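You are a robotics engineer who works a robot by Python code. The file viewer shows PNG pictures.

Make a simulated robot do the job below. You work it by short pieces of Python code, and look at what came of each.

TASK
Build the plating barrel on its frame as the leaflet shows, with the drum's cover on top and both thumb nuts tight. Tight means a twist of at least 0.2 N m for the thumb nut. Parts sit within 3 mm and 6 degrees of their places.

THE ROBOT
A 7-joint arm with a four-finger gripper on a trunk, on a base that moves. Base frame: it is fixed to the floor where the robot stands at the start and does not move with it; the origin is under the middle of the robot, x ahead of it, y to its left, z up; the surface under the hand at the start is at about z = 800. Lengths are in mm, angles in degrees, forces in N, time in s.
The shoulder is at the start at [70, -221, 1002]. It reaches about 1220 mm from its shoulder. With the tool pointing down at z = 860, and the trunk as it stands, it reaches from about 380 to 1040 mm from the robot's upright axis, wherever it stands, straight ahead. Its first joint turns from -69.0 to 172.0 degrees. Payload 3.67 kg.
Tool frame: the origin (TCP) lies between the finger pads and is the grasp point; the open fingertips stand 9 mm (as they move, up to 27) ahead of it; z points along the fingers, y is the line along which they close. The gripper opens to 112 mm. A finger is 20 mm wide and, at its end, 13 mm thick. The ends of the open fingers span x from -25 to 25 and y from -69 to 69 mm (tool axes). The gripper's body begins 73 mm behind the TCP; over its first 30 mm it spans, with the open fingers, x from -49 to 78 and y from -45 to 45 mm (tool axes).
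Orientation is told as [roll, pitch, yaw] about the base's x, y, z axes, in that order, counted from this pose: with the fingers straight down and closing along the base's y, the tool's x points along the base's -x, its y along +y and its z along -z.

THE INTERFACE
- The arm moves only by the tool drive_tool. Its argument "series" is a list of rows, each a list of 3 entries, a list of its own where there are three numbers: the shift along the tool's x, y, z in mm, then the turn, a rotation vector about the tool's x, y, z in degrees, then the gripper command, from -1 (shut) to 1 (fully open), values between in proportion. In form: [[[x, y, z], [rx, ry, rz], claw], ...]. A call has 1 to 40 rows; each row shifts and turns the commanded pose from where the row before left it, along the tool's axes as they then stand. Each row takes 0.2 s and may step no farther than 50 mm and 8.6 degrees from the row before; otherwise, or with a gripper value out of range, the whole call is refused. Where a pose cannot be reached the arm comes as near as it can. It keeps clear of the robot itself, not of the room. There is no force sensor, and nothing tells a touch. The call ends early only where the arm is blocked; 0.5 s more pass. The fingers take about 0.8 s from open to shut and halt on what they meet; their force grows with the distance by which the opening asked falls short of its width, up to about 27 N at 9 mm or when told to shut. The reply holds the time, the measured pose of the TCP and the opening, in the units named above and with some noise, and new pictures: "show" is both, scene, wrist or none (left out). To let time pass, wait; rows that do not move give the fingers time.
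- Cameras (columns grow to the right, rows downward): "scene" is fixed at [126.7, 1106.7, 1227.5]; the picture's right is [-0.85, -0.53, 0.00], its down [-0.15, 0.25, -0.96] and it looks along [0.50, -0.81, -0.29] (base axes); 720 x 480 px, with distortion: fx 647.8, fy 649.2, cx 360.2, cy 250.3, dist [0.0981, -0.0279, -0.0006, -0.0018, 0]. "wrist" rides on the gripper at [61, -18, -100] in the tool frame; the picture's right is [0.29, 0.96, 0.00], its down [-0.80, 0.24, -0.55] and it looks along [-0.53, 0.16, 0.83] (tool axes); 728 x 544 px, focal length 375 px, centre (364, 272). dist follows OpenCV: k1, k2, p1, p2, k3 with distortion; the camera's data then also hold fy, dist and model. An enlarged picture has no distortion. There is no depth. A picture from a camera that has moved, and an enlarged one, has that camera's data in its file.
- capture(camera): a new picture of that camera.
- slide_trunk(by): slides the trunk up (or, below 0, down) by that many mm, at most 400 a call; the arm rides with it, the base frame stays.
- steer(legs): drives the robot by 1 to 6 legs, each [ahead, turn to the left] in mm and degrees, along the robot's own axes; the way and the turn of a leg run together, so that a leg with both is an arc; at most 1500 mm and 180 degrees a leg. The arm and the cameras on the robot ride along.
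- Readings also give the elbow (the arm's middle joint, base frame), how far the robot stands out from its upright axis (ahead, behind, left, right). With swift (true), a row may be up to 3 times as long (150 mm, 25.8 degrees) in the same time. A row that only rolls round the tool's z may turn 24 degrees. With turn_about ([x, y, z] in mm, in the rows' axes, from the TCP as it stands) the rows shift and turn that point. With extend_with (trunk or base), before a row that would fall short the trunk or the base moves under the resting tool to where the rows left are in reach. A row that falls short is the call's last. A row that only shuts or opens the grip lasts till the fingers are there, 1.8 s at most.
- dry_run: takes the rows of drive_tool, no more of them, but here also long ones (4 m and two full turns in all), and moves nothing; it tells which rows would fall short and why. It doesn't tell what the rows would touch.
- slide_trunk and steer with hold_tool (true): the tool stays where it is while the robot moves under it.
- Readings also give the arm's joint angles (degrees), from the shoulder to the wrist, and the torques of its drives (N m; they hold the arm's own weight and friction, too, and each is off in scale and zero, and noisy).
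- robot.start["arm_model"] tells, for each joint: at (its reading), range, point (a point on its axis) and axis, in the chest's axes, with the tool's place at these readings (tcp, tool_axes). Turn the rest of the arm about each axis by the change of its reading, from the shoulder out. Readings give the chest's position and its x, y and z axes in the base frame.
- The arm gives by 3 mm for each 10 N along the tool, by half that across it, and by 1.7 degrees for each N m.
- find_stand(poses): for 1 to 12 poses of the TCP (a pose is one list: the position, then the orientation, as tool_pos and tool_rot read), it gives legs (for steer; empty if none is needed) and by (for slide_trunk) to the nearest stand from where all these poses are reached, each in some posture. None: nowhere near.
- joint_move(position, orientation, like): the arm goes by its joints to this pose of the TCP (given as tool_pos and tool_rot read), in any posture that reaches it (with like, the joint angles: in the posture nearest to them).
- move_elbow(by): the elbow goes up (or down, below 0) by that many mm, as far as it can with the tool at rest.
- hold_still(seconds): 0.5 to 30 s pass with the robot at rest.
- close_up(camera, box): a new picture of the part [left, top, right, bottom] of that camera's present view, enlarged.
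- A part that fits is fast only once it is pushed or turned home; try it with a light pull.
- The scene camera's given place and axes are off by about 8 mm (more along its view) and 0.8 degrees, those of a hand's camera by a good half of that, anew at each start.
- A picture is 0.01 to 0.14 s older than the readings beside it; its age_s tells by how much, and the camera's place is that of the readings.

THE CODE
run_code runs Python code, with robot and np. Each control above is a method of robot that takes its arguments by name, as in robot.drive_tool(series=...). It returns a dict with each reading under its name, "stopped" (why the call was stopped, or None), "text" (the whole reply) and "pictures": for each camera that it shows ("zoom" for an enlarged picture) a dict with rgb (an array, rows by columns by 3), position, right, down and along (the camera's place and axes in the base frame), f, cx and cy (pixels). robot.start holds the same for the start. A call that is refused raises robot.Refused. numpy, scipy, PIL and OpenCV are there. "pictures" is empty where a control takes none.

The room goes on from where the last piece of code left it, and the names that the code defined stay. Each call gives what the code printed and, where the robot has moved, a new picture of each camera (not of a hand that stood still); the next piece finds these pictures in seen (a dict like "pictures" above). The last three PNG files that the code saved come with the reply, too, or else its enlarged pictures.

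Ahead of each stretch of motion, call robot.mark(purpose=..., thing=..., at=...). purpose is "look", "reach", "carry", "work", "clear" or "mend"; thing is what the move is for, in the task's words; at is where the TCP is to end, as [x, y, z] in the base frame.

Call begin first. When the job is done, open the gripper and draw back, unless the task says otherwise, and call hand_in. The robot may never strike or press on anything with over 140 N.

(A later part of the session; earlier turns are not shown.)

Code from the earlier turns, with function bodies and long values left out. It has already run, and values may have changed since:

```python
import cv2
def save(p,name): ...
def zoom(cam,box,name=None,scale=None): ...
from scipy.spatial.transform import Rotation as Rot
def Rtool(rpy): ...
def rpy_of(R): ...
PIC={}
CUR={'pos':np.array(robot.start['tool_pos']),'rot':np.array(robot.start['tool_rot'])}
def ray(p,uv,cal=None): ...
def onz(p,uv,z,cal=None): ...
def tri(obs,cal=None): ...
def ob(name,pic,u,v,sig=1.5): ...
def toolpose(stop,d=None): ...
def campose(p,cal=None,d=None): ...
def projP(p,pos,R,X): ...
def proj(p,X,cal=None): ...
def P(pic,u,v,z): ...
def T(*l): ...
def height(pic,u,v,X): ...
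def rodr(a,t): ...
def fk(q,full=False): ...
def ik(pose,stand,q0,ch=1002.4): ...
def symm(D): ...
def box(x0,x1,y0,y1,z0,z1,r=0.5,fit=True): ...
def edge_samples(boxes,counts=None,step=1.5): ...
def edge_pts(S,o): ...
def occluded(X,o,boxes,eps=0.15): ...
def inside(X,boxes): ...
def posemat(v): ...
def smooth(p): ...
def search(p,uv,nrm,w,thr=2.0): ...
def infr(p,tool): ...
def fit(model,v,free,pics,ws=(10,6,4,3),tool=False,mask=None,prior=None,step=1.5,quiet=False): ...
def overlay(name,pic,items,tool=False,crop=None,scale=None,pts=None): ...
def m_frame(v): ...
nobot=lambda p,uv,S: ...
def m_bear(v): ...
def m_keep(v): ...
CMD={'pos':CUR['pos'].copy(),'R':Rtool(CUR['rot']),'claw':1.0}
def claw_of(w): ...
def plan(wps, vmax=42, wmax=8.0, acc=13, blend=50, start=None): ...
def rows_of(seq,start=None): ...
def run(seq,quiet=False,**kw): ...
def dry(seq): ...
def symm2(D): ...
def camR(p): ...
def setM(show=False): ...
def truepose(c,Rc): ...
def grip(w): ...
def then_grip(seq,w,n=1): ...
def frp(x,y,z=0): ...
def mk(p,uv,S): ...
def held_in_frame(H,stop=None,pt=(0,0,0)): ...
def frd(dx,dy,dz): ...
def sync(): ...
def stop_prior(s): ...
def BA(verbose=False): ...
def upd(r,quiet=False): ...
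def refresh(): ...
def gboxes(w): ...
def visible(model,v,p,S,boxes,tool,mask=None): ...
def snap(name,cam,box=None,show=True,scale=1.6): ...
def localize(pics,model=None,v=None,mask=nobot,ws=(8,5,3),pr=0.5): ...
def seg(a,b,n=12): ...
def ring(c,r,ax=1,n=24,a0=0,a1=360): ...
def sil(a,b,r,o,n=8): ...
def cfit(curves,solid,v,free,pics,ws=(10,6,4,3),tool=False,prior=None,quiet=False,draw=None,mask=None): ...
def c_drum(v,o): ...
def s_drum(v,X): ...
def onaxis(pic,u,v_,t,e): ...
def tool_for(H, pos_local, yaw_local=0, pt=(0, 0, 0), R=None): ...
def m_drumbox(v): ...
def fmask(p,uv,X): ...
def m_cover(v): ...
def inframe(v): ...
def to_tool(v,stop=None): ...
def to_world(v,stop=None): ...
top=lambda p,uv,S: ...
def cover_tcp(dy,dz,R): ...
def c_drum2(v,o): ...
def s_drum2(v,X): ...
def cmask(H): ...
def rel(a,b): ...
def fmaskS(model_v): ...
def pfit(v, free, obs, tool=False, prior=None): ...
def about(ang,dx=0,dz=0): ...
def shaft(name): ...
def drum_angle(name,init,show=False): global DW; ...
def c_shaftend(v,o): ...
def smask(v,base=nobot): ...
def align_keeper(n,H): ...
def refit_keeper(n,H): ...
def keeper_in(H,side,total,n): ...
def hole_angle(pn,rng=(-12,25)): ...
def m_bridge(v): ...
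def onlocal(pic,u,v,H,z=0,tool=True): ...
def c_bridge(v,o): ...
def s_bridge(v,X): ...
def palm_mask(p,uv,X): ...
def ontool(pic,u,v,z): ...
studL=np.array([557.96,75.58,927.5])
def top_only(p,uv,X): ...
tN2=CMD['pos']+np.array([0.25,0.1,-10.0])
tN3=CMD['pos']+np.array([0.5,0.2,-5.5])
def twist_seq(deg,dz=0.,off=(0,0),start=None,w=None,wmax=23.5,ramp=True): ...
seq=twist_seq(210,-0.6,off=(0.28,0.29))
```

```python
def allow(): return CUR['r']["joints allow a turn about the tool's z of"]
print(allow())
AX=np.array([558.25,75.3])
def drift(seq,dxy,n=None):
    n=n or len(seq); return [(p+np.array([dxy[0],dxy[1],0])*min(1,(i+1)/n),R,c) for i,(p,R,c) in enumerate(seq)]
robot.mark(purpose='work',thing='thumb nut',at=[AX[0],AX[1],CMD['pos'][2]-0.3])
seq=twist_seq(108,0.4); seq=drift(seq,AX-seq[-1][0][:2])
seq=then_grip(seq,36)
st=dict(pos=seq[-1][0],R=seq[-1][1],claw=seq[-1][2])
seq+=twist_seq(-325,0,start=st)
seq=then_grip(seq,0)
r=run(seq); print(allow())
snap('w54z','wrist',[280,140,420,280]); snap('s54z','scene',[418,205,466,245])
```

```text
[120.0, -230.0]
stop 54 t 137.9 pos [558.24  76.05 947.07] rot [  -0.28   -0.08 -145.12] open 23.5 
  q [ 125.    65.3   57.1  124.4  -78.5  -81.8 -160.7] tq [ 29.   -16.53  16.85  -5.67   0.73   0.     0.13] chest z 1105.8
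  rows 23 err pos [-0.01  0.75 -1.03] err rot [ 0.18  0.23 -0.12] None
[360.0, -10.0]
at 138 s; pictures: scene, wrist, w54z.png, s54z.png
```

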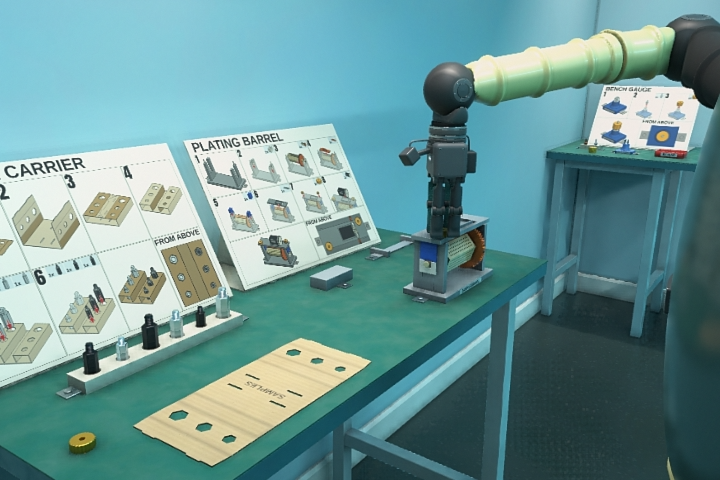

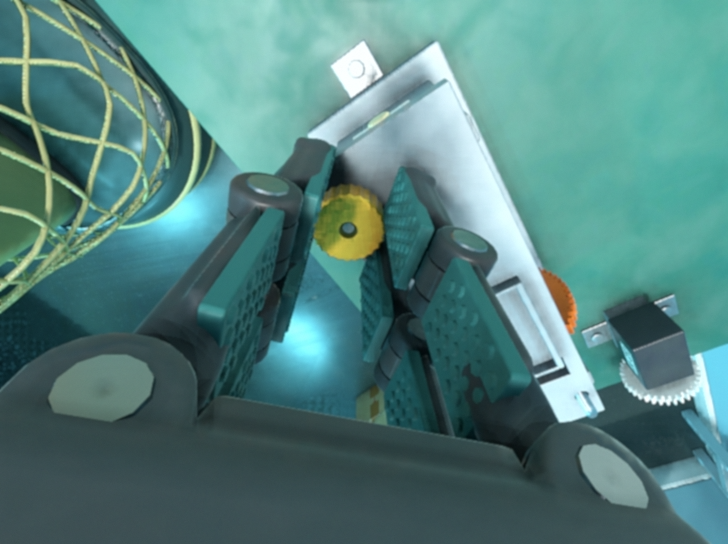

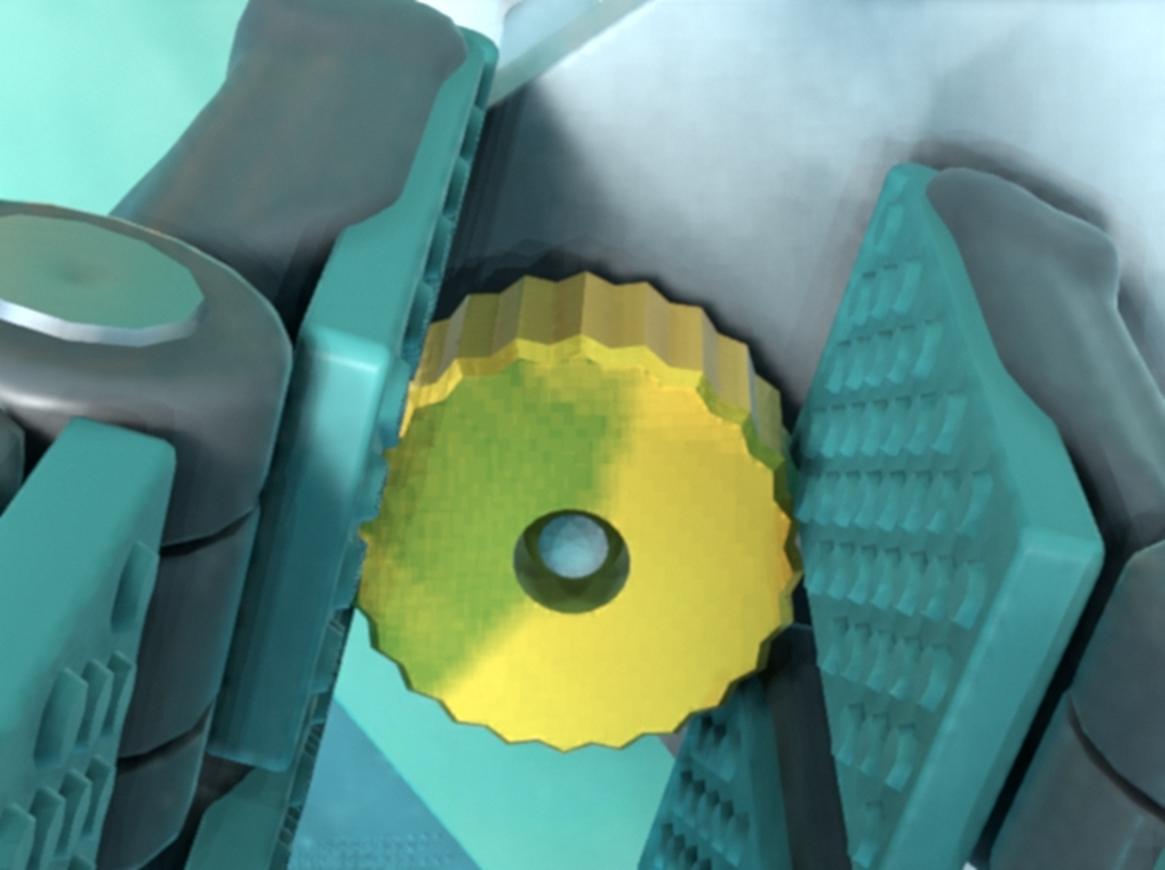

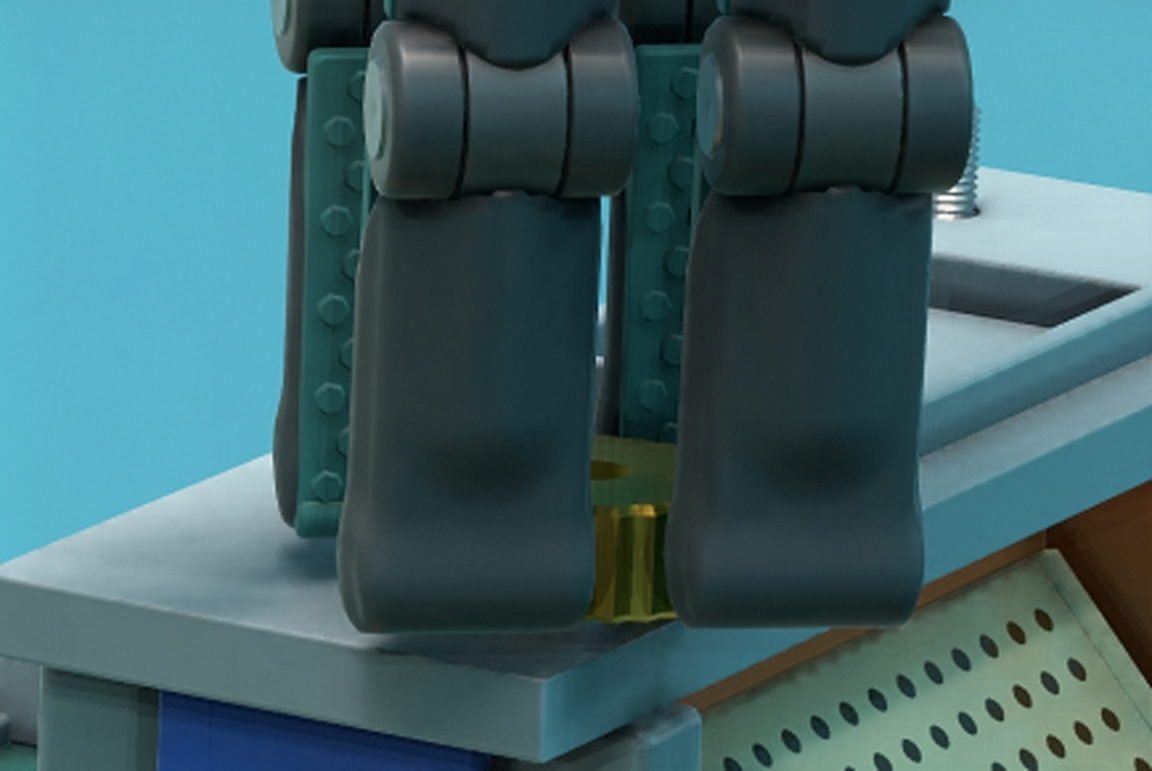

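```python
def cycle(deg=325,up=0.35,w=36,quiet=False):
    seq=then_grip(twist_seq(deg,-deg/360.),w)
    seq+=twist_seq(-deg,up,start=dict(pos=seq[-1][0],R=seq[-1][1],claw=seq[-1][2]))
    return run(then_grip(seq,0),quiet=quiet)
AX=np.array([558.25,75.6])
robot.mark(purpose='work',thing='thumb nut',at=[AX[0],AX[1],CMD['pos'][2]-1.2])
r=cycle(); 
if not r['stopped']: r=cycle()
snap('w56z','wrist',[280,140,420,280]); snap('s56z','scene',[418,205,466,245])
```

```text
stop 55 t 145.5 pos [559.1   76.07 946.45] rot [  -0.07    0.12 -144.67] open 22.8 
  q [ 124.3   65.4   57.7  124.6  -79.   -81.9 -160.9] tq [ 28.36 -17.09  16.43  -4.7    0.64  -0.2    0.2 ] chest z 1107.3
  rows 32 err pos [ 0.85  0.77 -1.09] err rot [ 0.12 -0.06  0.33] None
stop 56 t 153.1 pos [558.28  75.2  945.68] rot [   0.04    0.07 -144.7 ] open 22.8 
  q [ 124.1   65.4   57.5  124.7  -79.4  -81.7 -160.7] tq [ 28.95 -15.81  15.79  -5.06   0.43  -0.23   0.11] chest z 1109.8
  rows 32 err pos [ 0.03 -0.1  -1.32] err rot [ 0.01 -0.08  0.3 ] None
at 153 s; pictures: scene, wrist, w56z.png, s56z.png
```

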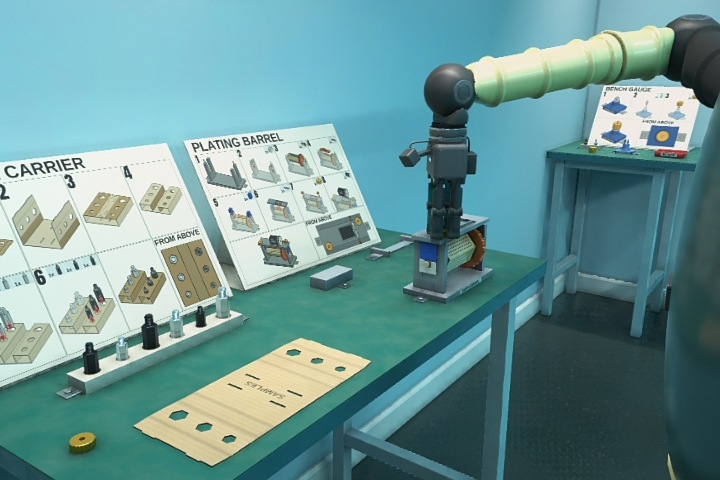

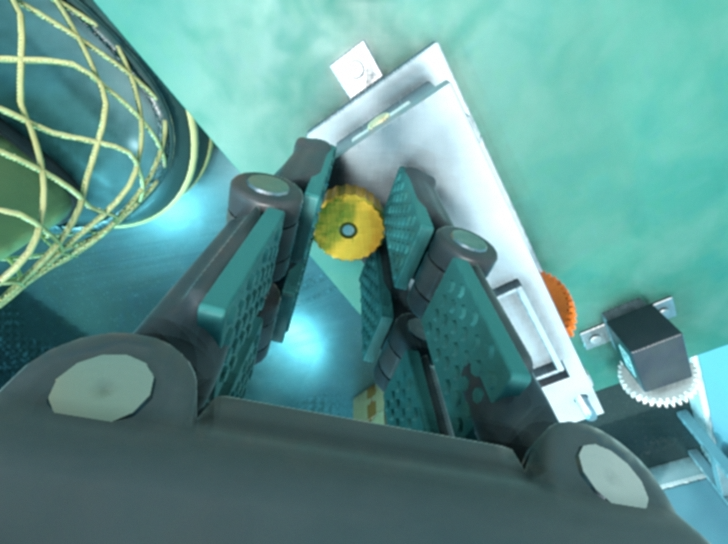

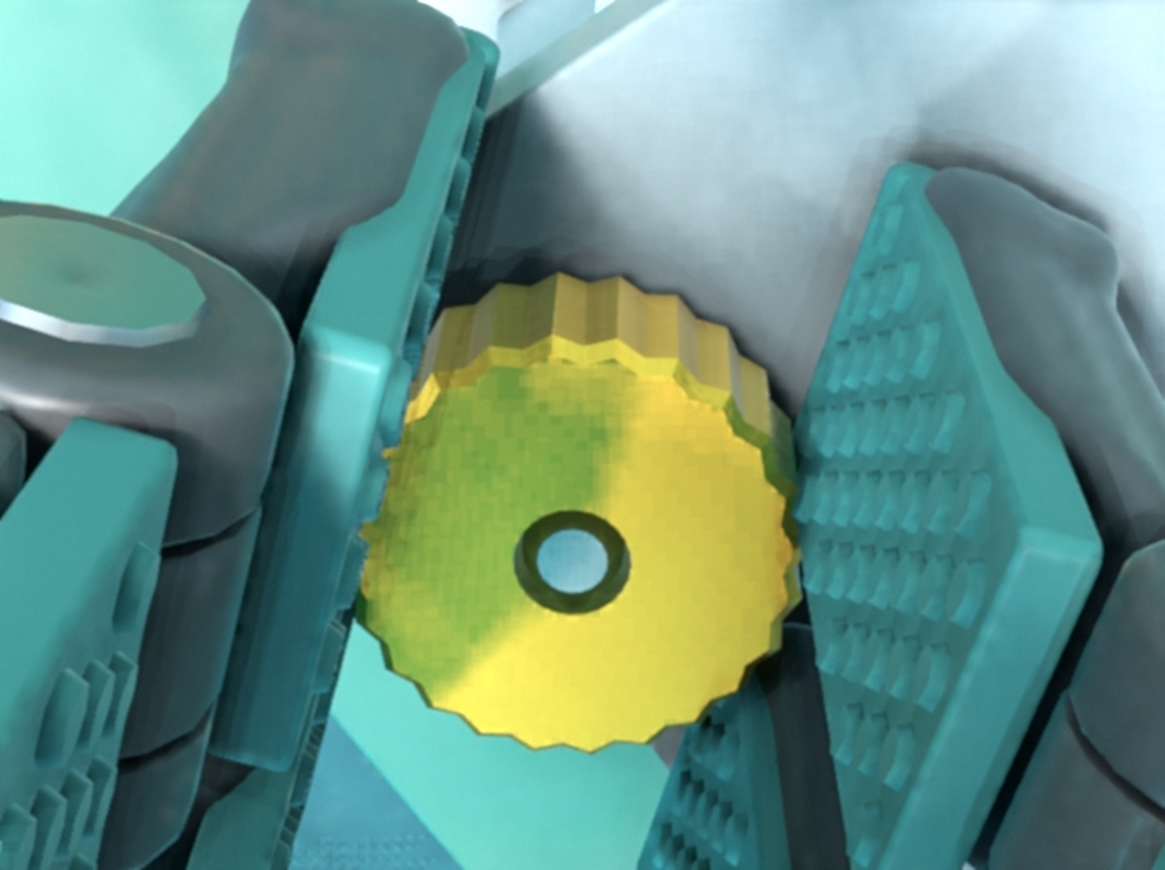

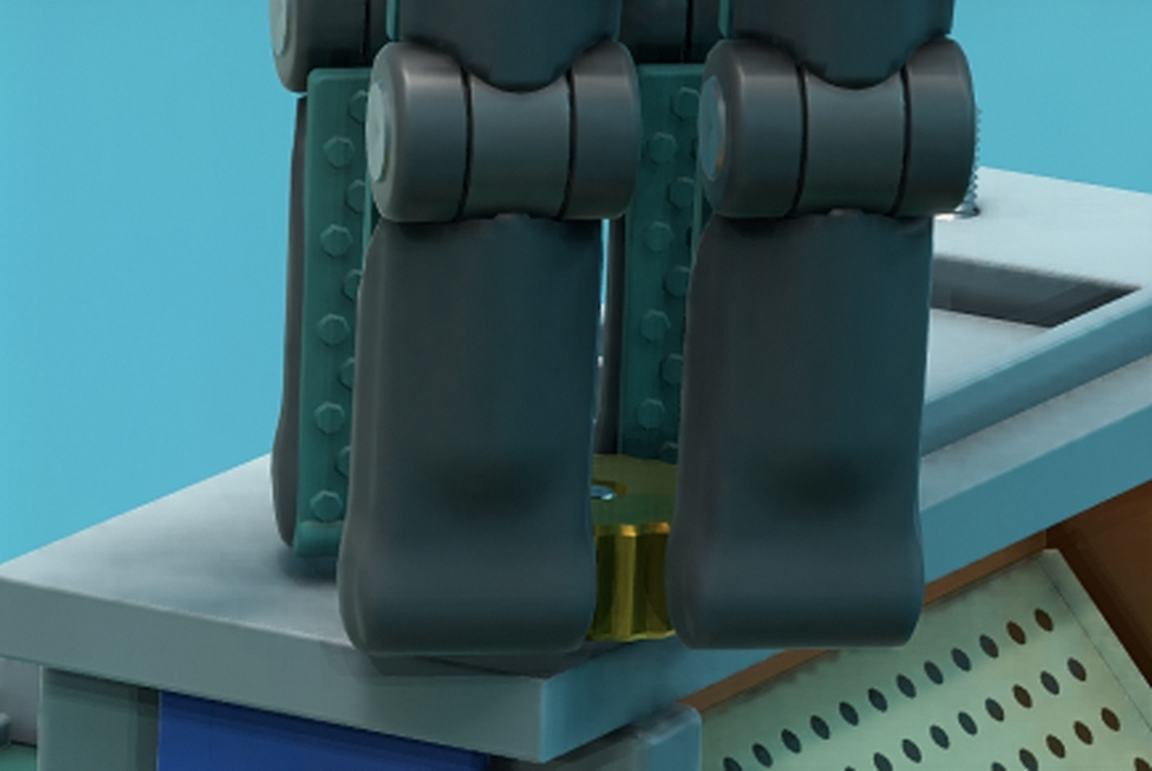

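```python
robot.mark(purpose='work',thing='thumb nut',at=[AX[0],AX[1],CMD['pos'][2]-0.7])
r=cycle(up=0.7)
r=run(twist_seq(130,-0.35))
snap('w58z','wrist',[280,140,420,280]); snap('s58z','scene',[418,205,466,245])
```

```text
stop 57 t 160.7 pos [558.22  75.31 945.77] rot [   0.2     0.11 -144.77] open 22.9 
  q [ 124.4   65.4   57.7  124.7  -79.2  -82.  -160.6] tq [ 29.29 -16.21  16.48  -5.7    0.59  -0.04   0.12] chest z 1106.1
  rows 32 err pos [-0.03  0.01 -1.03] err rot [-0.1  -0.2   0.23] None
stop 58 t 162.5 pos [558.92  75.1  944.98] rot [ 0.17  0.08 85.14] open 22.9 
  q [129.4  63.8  51.4 124.5 -77.5 -79.2 -31.4] tq [ 29.62 -16.86  15.41  -7.82  -0.09  -0.53   0.14] chest z 1106.3
  rows 7 err pos [ 0.67 -0.2  -1.46] err rot [-0.06  0.17  0.14] None
at 163 s; pictures: scene, wrist, w58z.png, s58z.png
```

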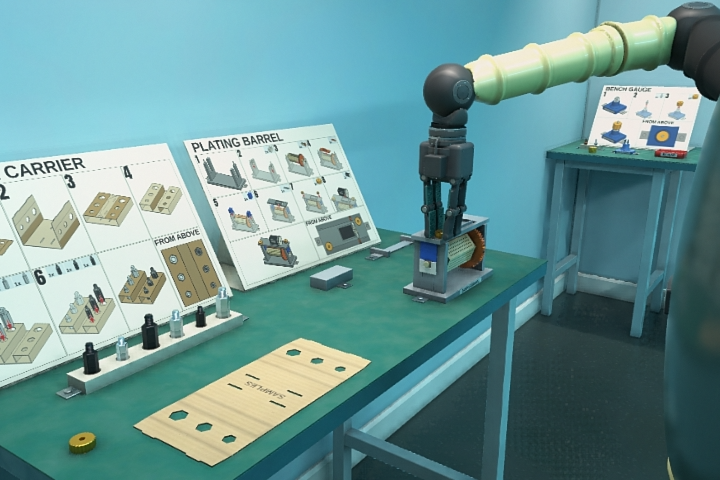

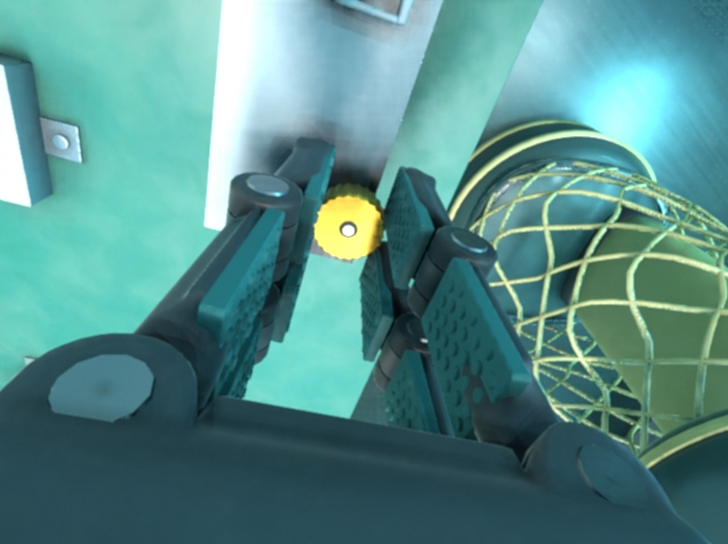

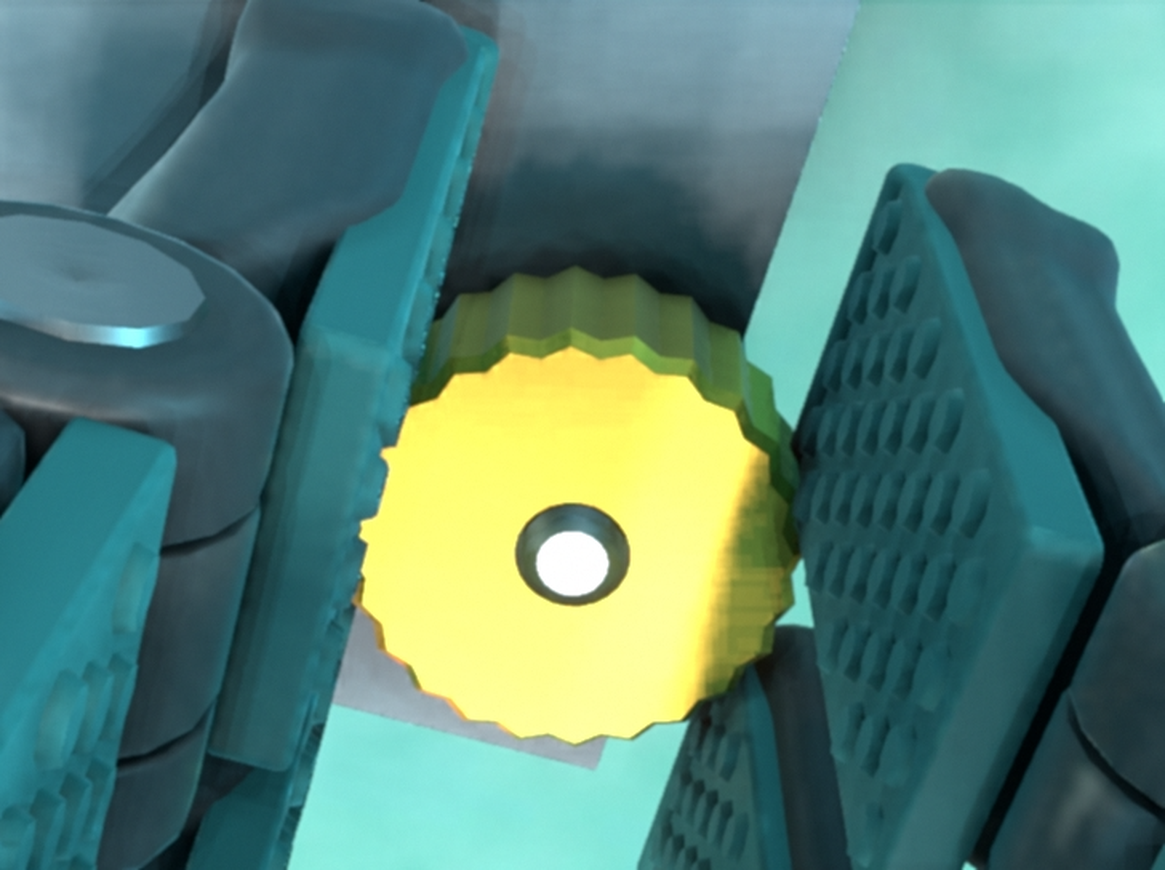

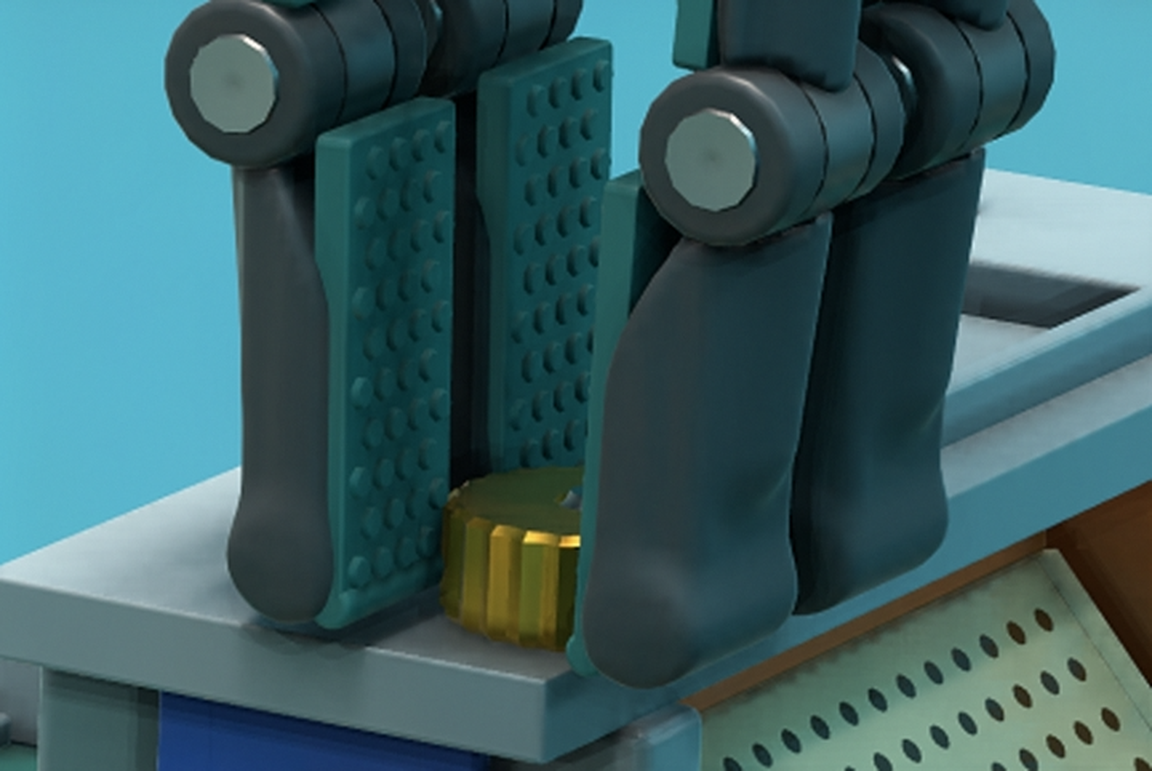

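```python
def tq7(n=5):
    out=[];ya=[]
    for i in range(n):
        r=robot.capture(camera='wrist'); out.append(r['joint torques'][6]); ya.append(r['tool_rot'][2])
    return np.mean(out),np.std(out),np.mean(ya)
base7=tq7(6); print('base',base7)
robot.mark(purpose='work',thing='thumb nut',at=CMD['pos'].tolist())
tot=0
while CUR['q'][6]<135:
    r=run(twist_seq(23,-0.03,ramp=False),quiet=True); tot+=23
    m=tq7(4); lag=(m[2]-rpy_of(CMD['R'])[2]+180)%360-180
    print(tot,'tq7',round(m[0],2),round(m[1],2),'lag',round(lag,2),'open',CUR['open'],'t',r['time'],r['stopped'])
    if abs(m[0]-base7[0])>0.15 or r['stopped']: break
snap('w59z','wrist',[280,140,420,280]); snap('s59z','scene',[418,205,466,245])
```

```text
Traceback (most recent call last):
  File "code112", line 6, in <module>
    base7=tq7(6); print('base',base7)
  File "code112", line 4, in tq7
    r=robot.capture(camera='wrist'); out.append(r['joint torques'][6]); ya.append(r['tool_rot'][2])
                                                ~^^^^^^^^^^^^^^^^^
KeyError: 'joint torques'
at 163 s; pictures: none, as the robot has not moved
```

```python
robot.mark(purpose='work',thing='thumb nut',at=CMD['pos'].tolist())
tot=0
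def step7(d):
    r=run(twist_seq(d,-d/720,ramp=False),quiet=True)
    lag=(r['tool_rot'][2]-rpy_of(CMD['R'])[2]+180)%360-180
    print('+',d,'q7',CUR['q'][6],'tq7',CUR['tq'][6],'lag',round(lag,2),'open',CUR['open'],'t',r['time'],r['stopped']); return r
while CUR['q'][6]<135:
    r=step7(23); tot+=23
    if abs(CUR['tq'][6]-0.14)>0.17 or r['stopped']: break
snap('w59z','wrist',[280,140,420,280]); snap('s59z','scene',[418,205,466,245])
```

```text
+ 23 q7 -8.4 tq7 0.2 lag 0.0 open 22.9 t 163.1 None
+ 23 q7 14.0 tq7 0.13 lag 0.3 open 22.9 t 163.7 None
+ 23 q7 37.2 tq7 0.4 lag 0.2 open 22.8 t 164.4 None
at 164 s; pictures: scene, wrist, w59z.png, s59z.png
```

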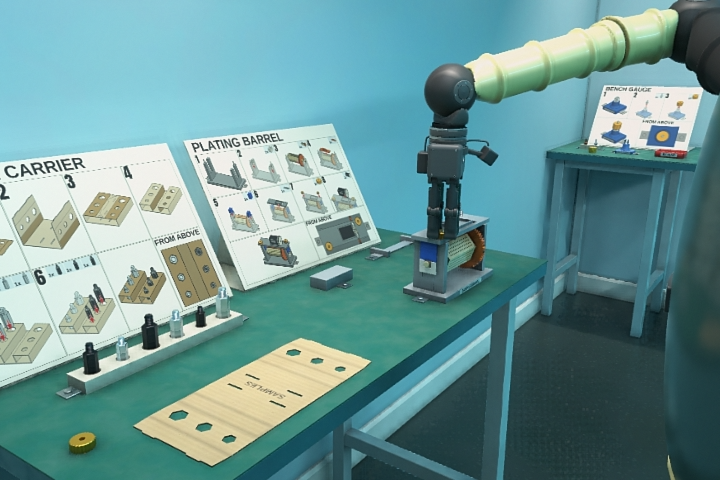

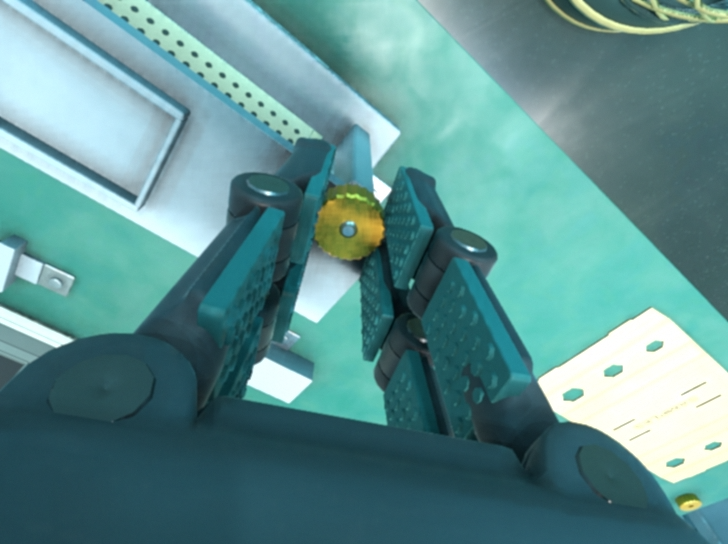

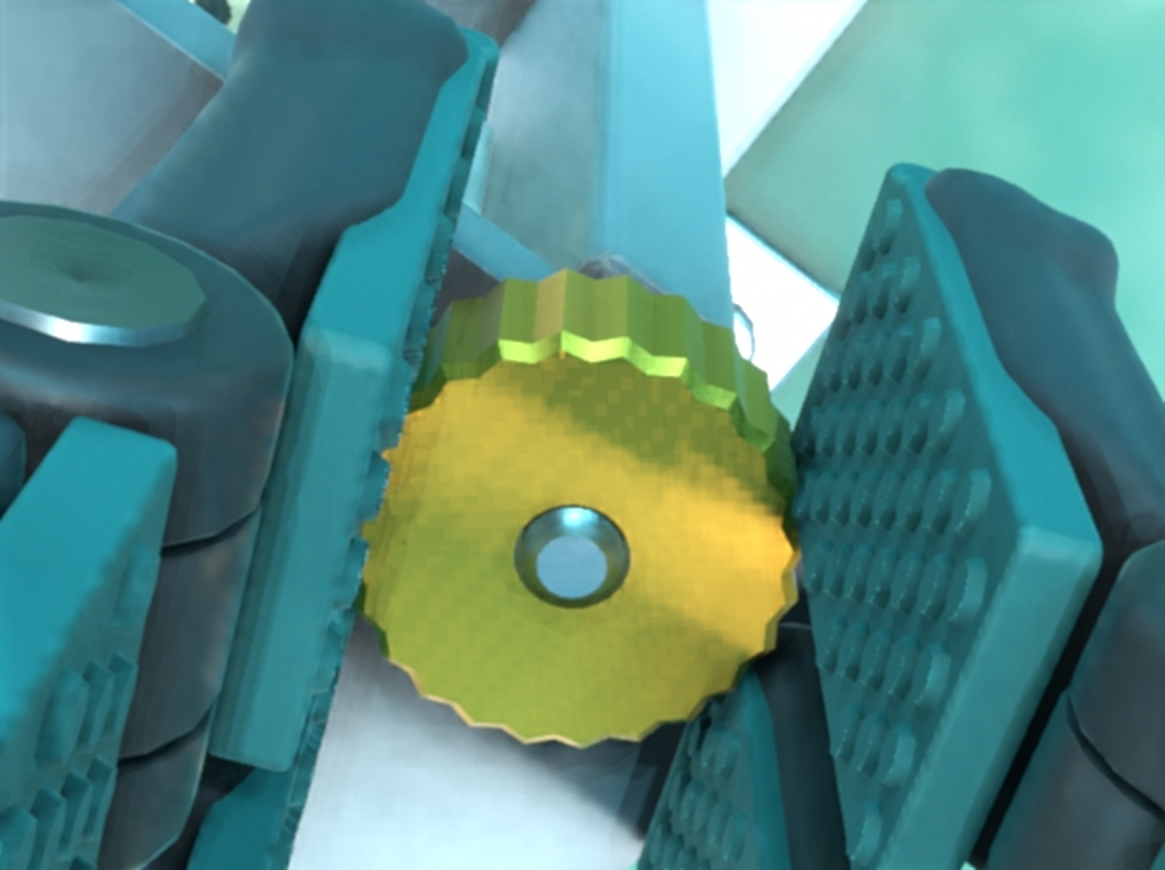

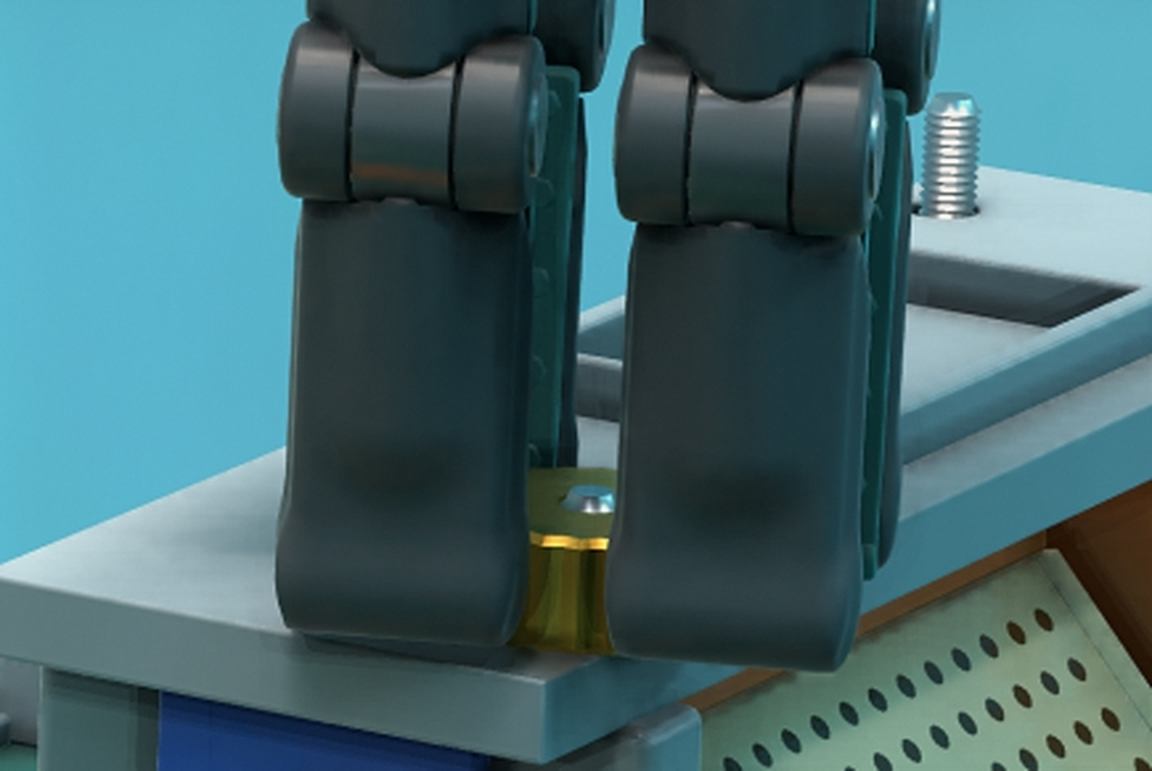

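```python
r=step7(10)
snap('w60z','wrist',[280,140,420,280])
```

```text
+ 10 q7 47.1 tq7 0.22 lag 0.2 open 22.8 t 164.9 None
at 165 s; pictures: scene, wrist, w60z.png
```

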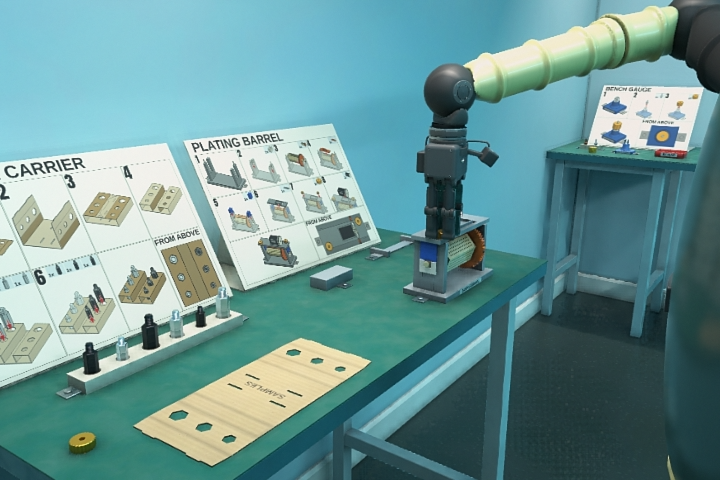

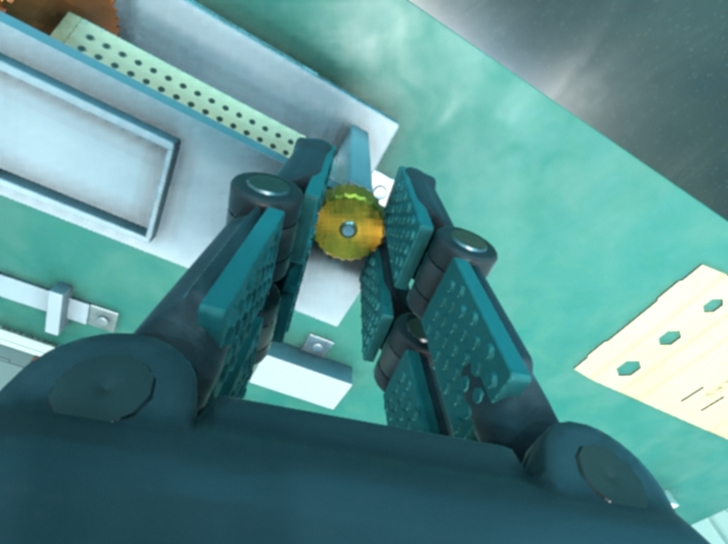

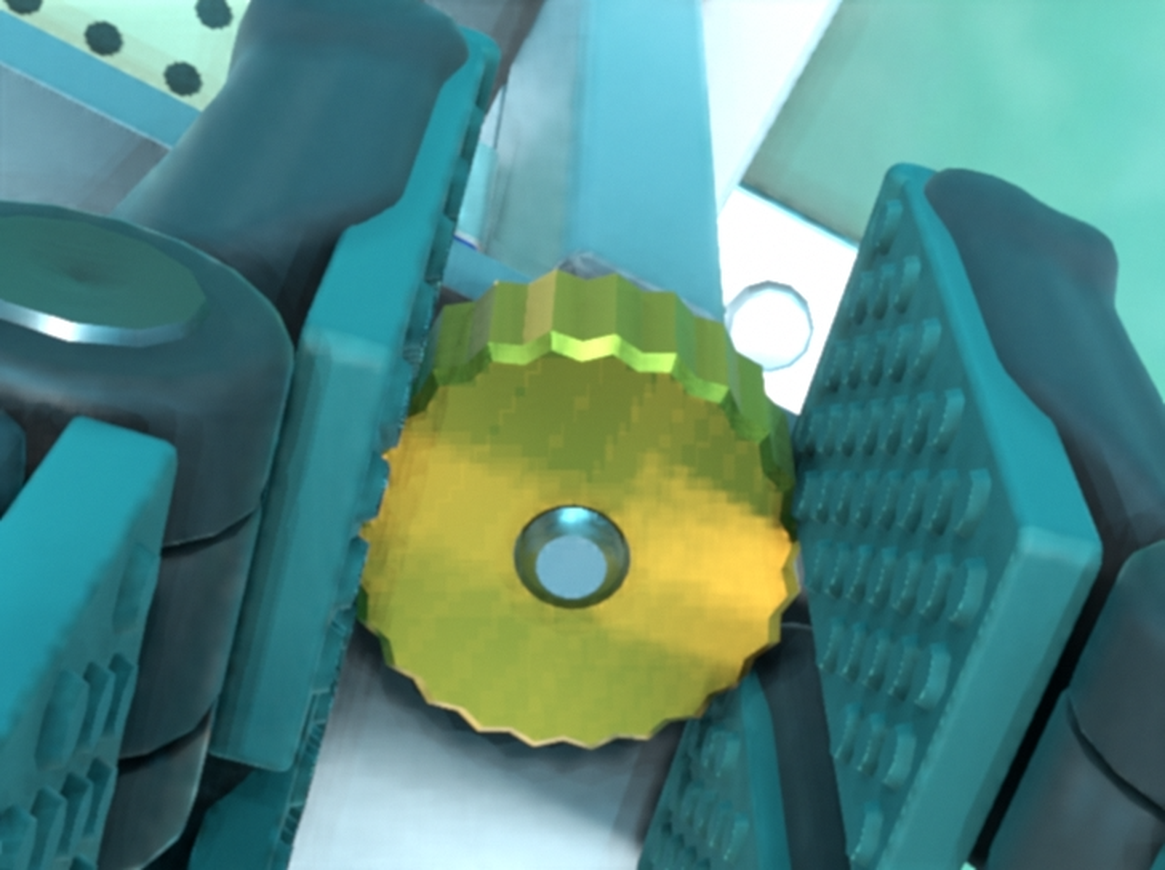

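```python
def flute(pic,H=None,z=18.6):
    # phase (deg, mod 15) of the nut's flutes in the tool frame, from the far rim
    p=PIC[pic]; pos,R=infr(p,True); im=cv2.GaussianBlur(p['rgb'].astype(np.float32),(0,0),0.8); return im
r=step7(14)
snap('w61z','wrist',[280,140,420,280])
```

```text
+ 14 q7 60.8 tq7 0.31 lag 0.5 open 22.8 t 165.4 None
at 165 s; pictures: scene, wrist, w61z.png
```

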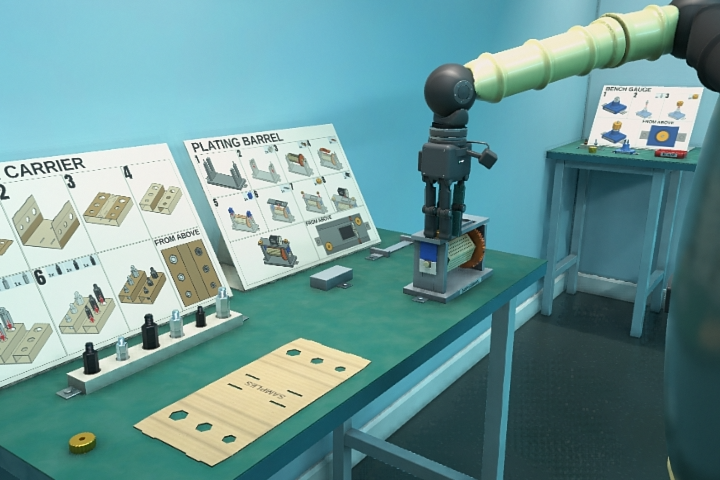

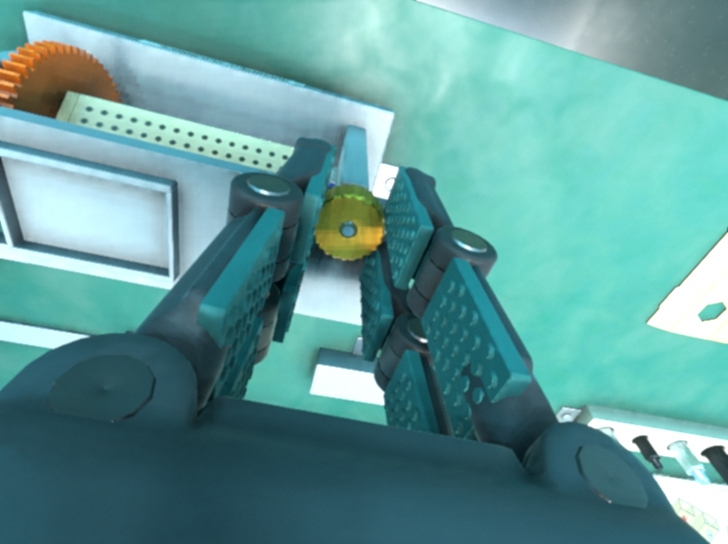

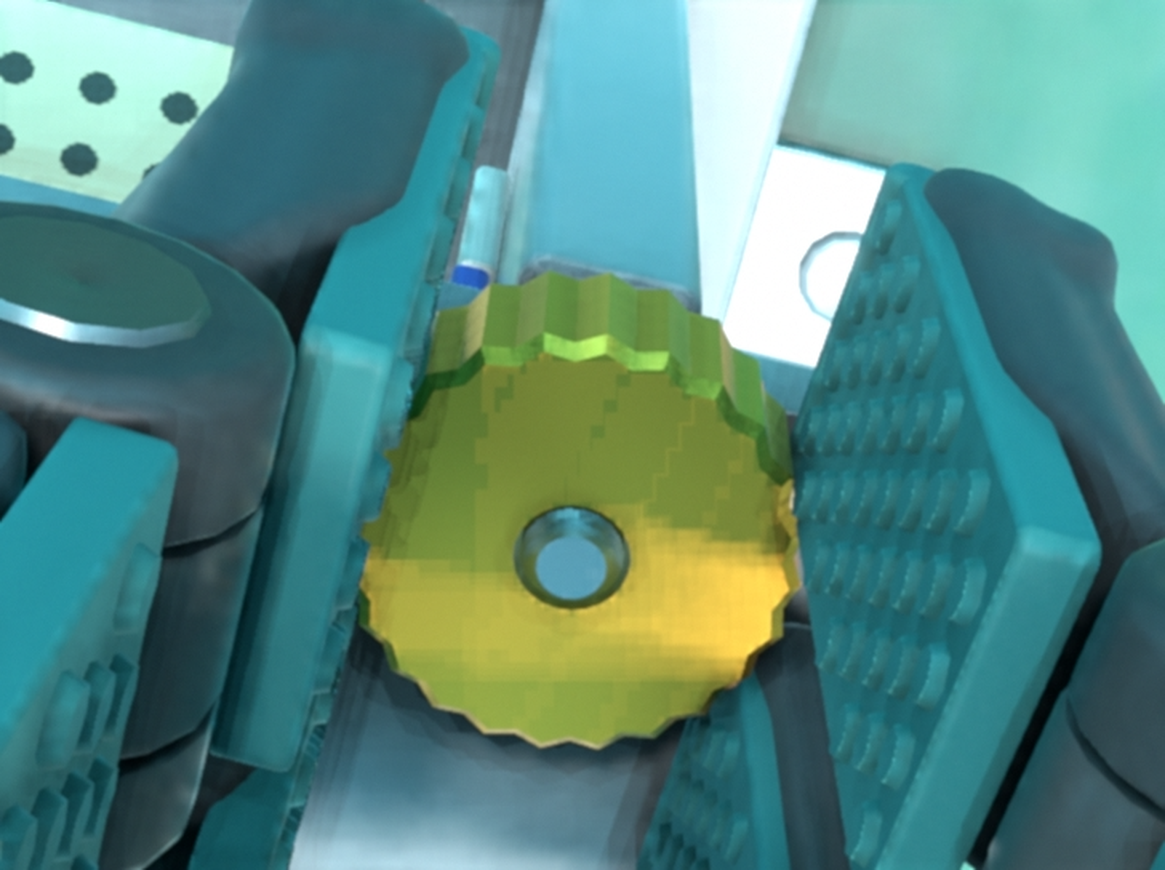

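```python
for i in range(3):
    r=step7(20); snap('w62z%d'%i,'wrist',[280,140,420,280])
    if CUR['tq'][6]>0.55 or r['stopped']: break
```

```text
+ 20 q7 80.7 tq7 0.31 lag 0.7 open 22.8 t 166.0 None
+ 20 q7 100.7 tq7 0.47 lag 0.5 open 23.2 t 166.7 None
+ 20 q7 120.0 tq7 0.53 lag 0.9 open 23.6 t 167.2 None
at 167 s; pictures: scene, wrist, w62z0.png, w62z1.png, w62z2.png
```

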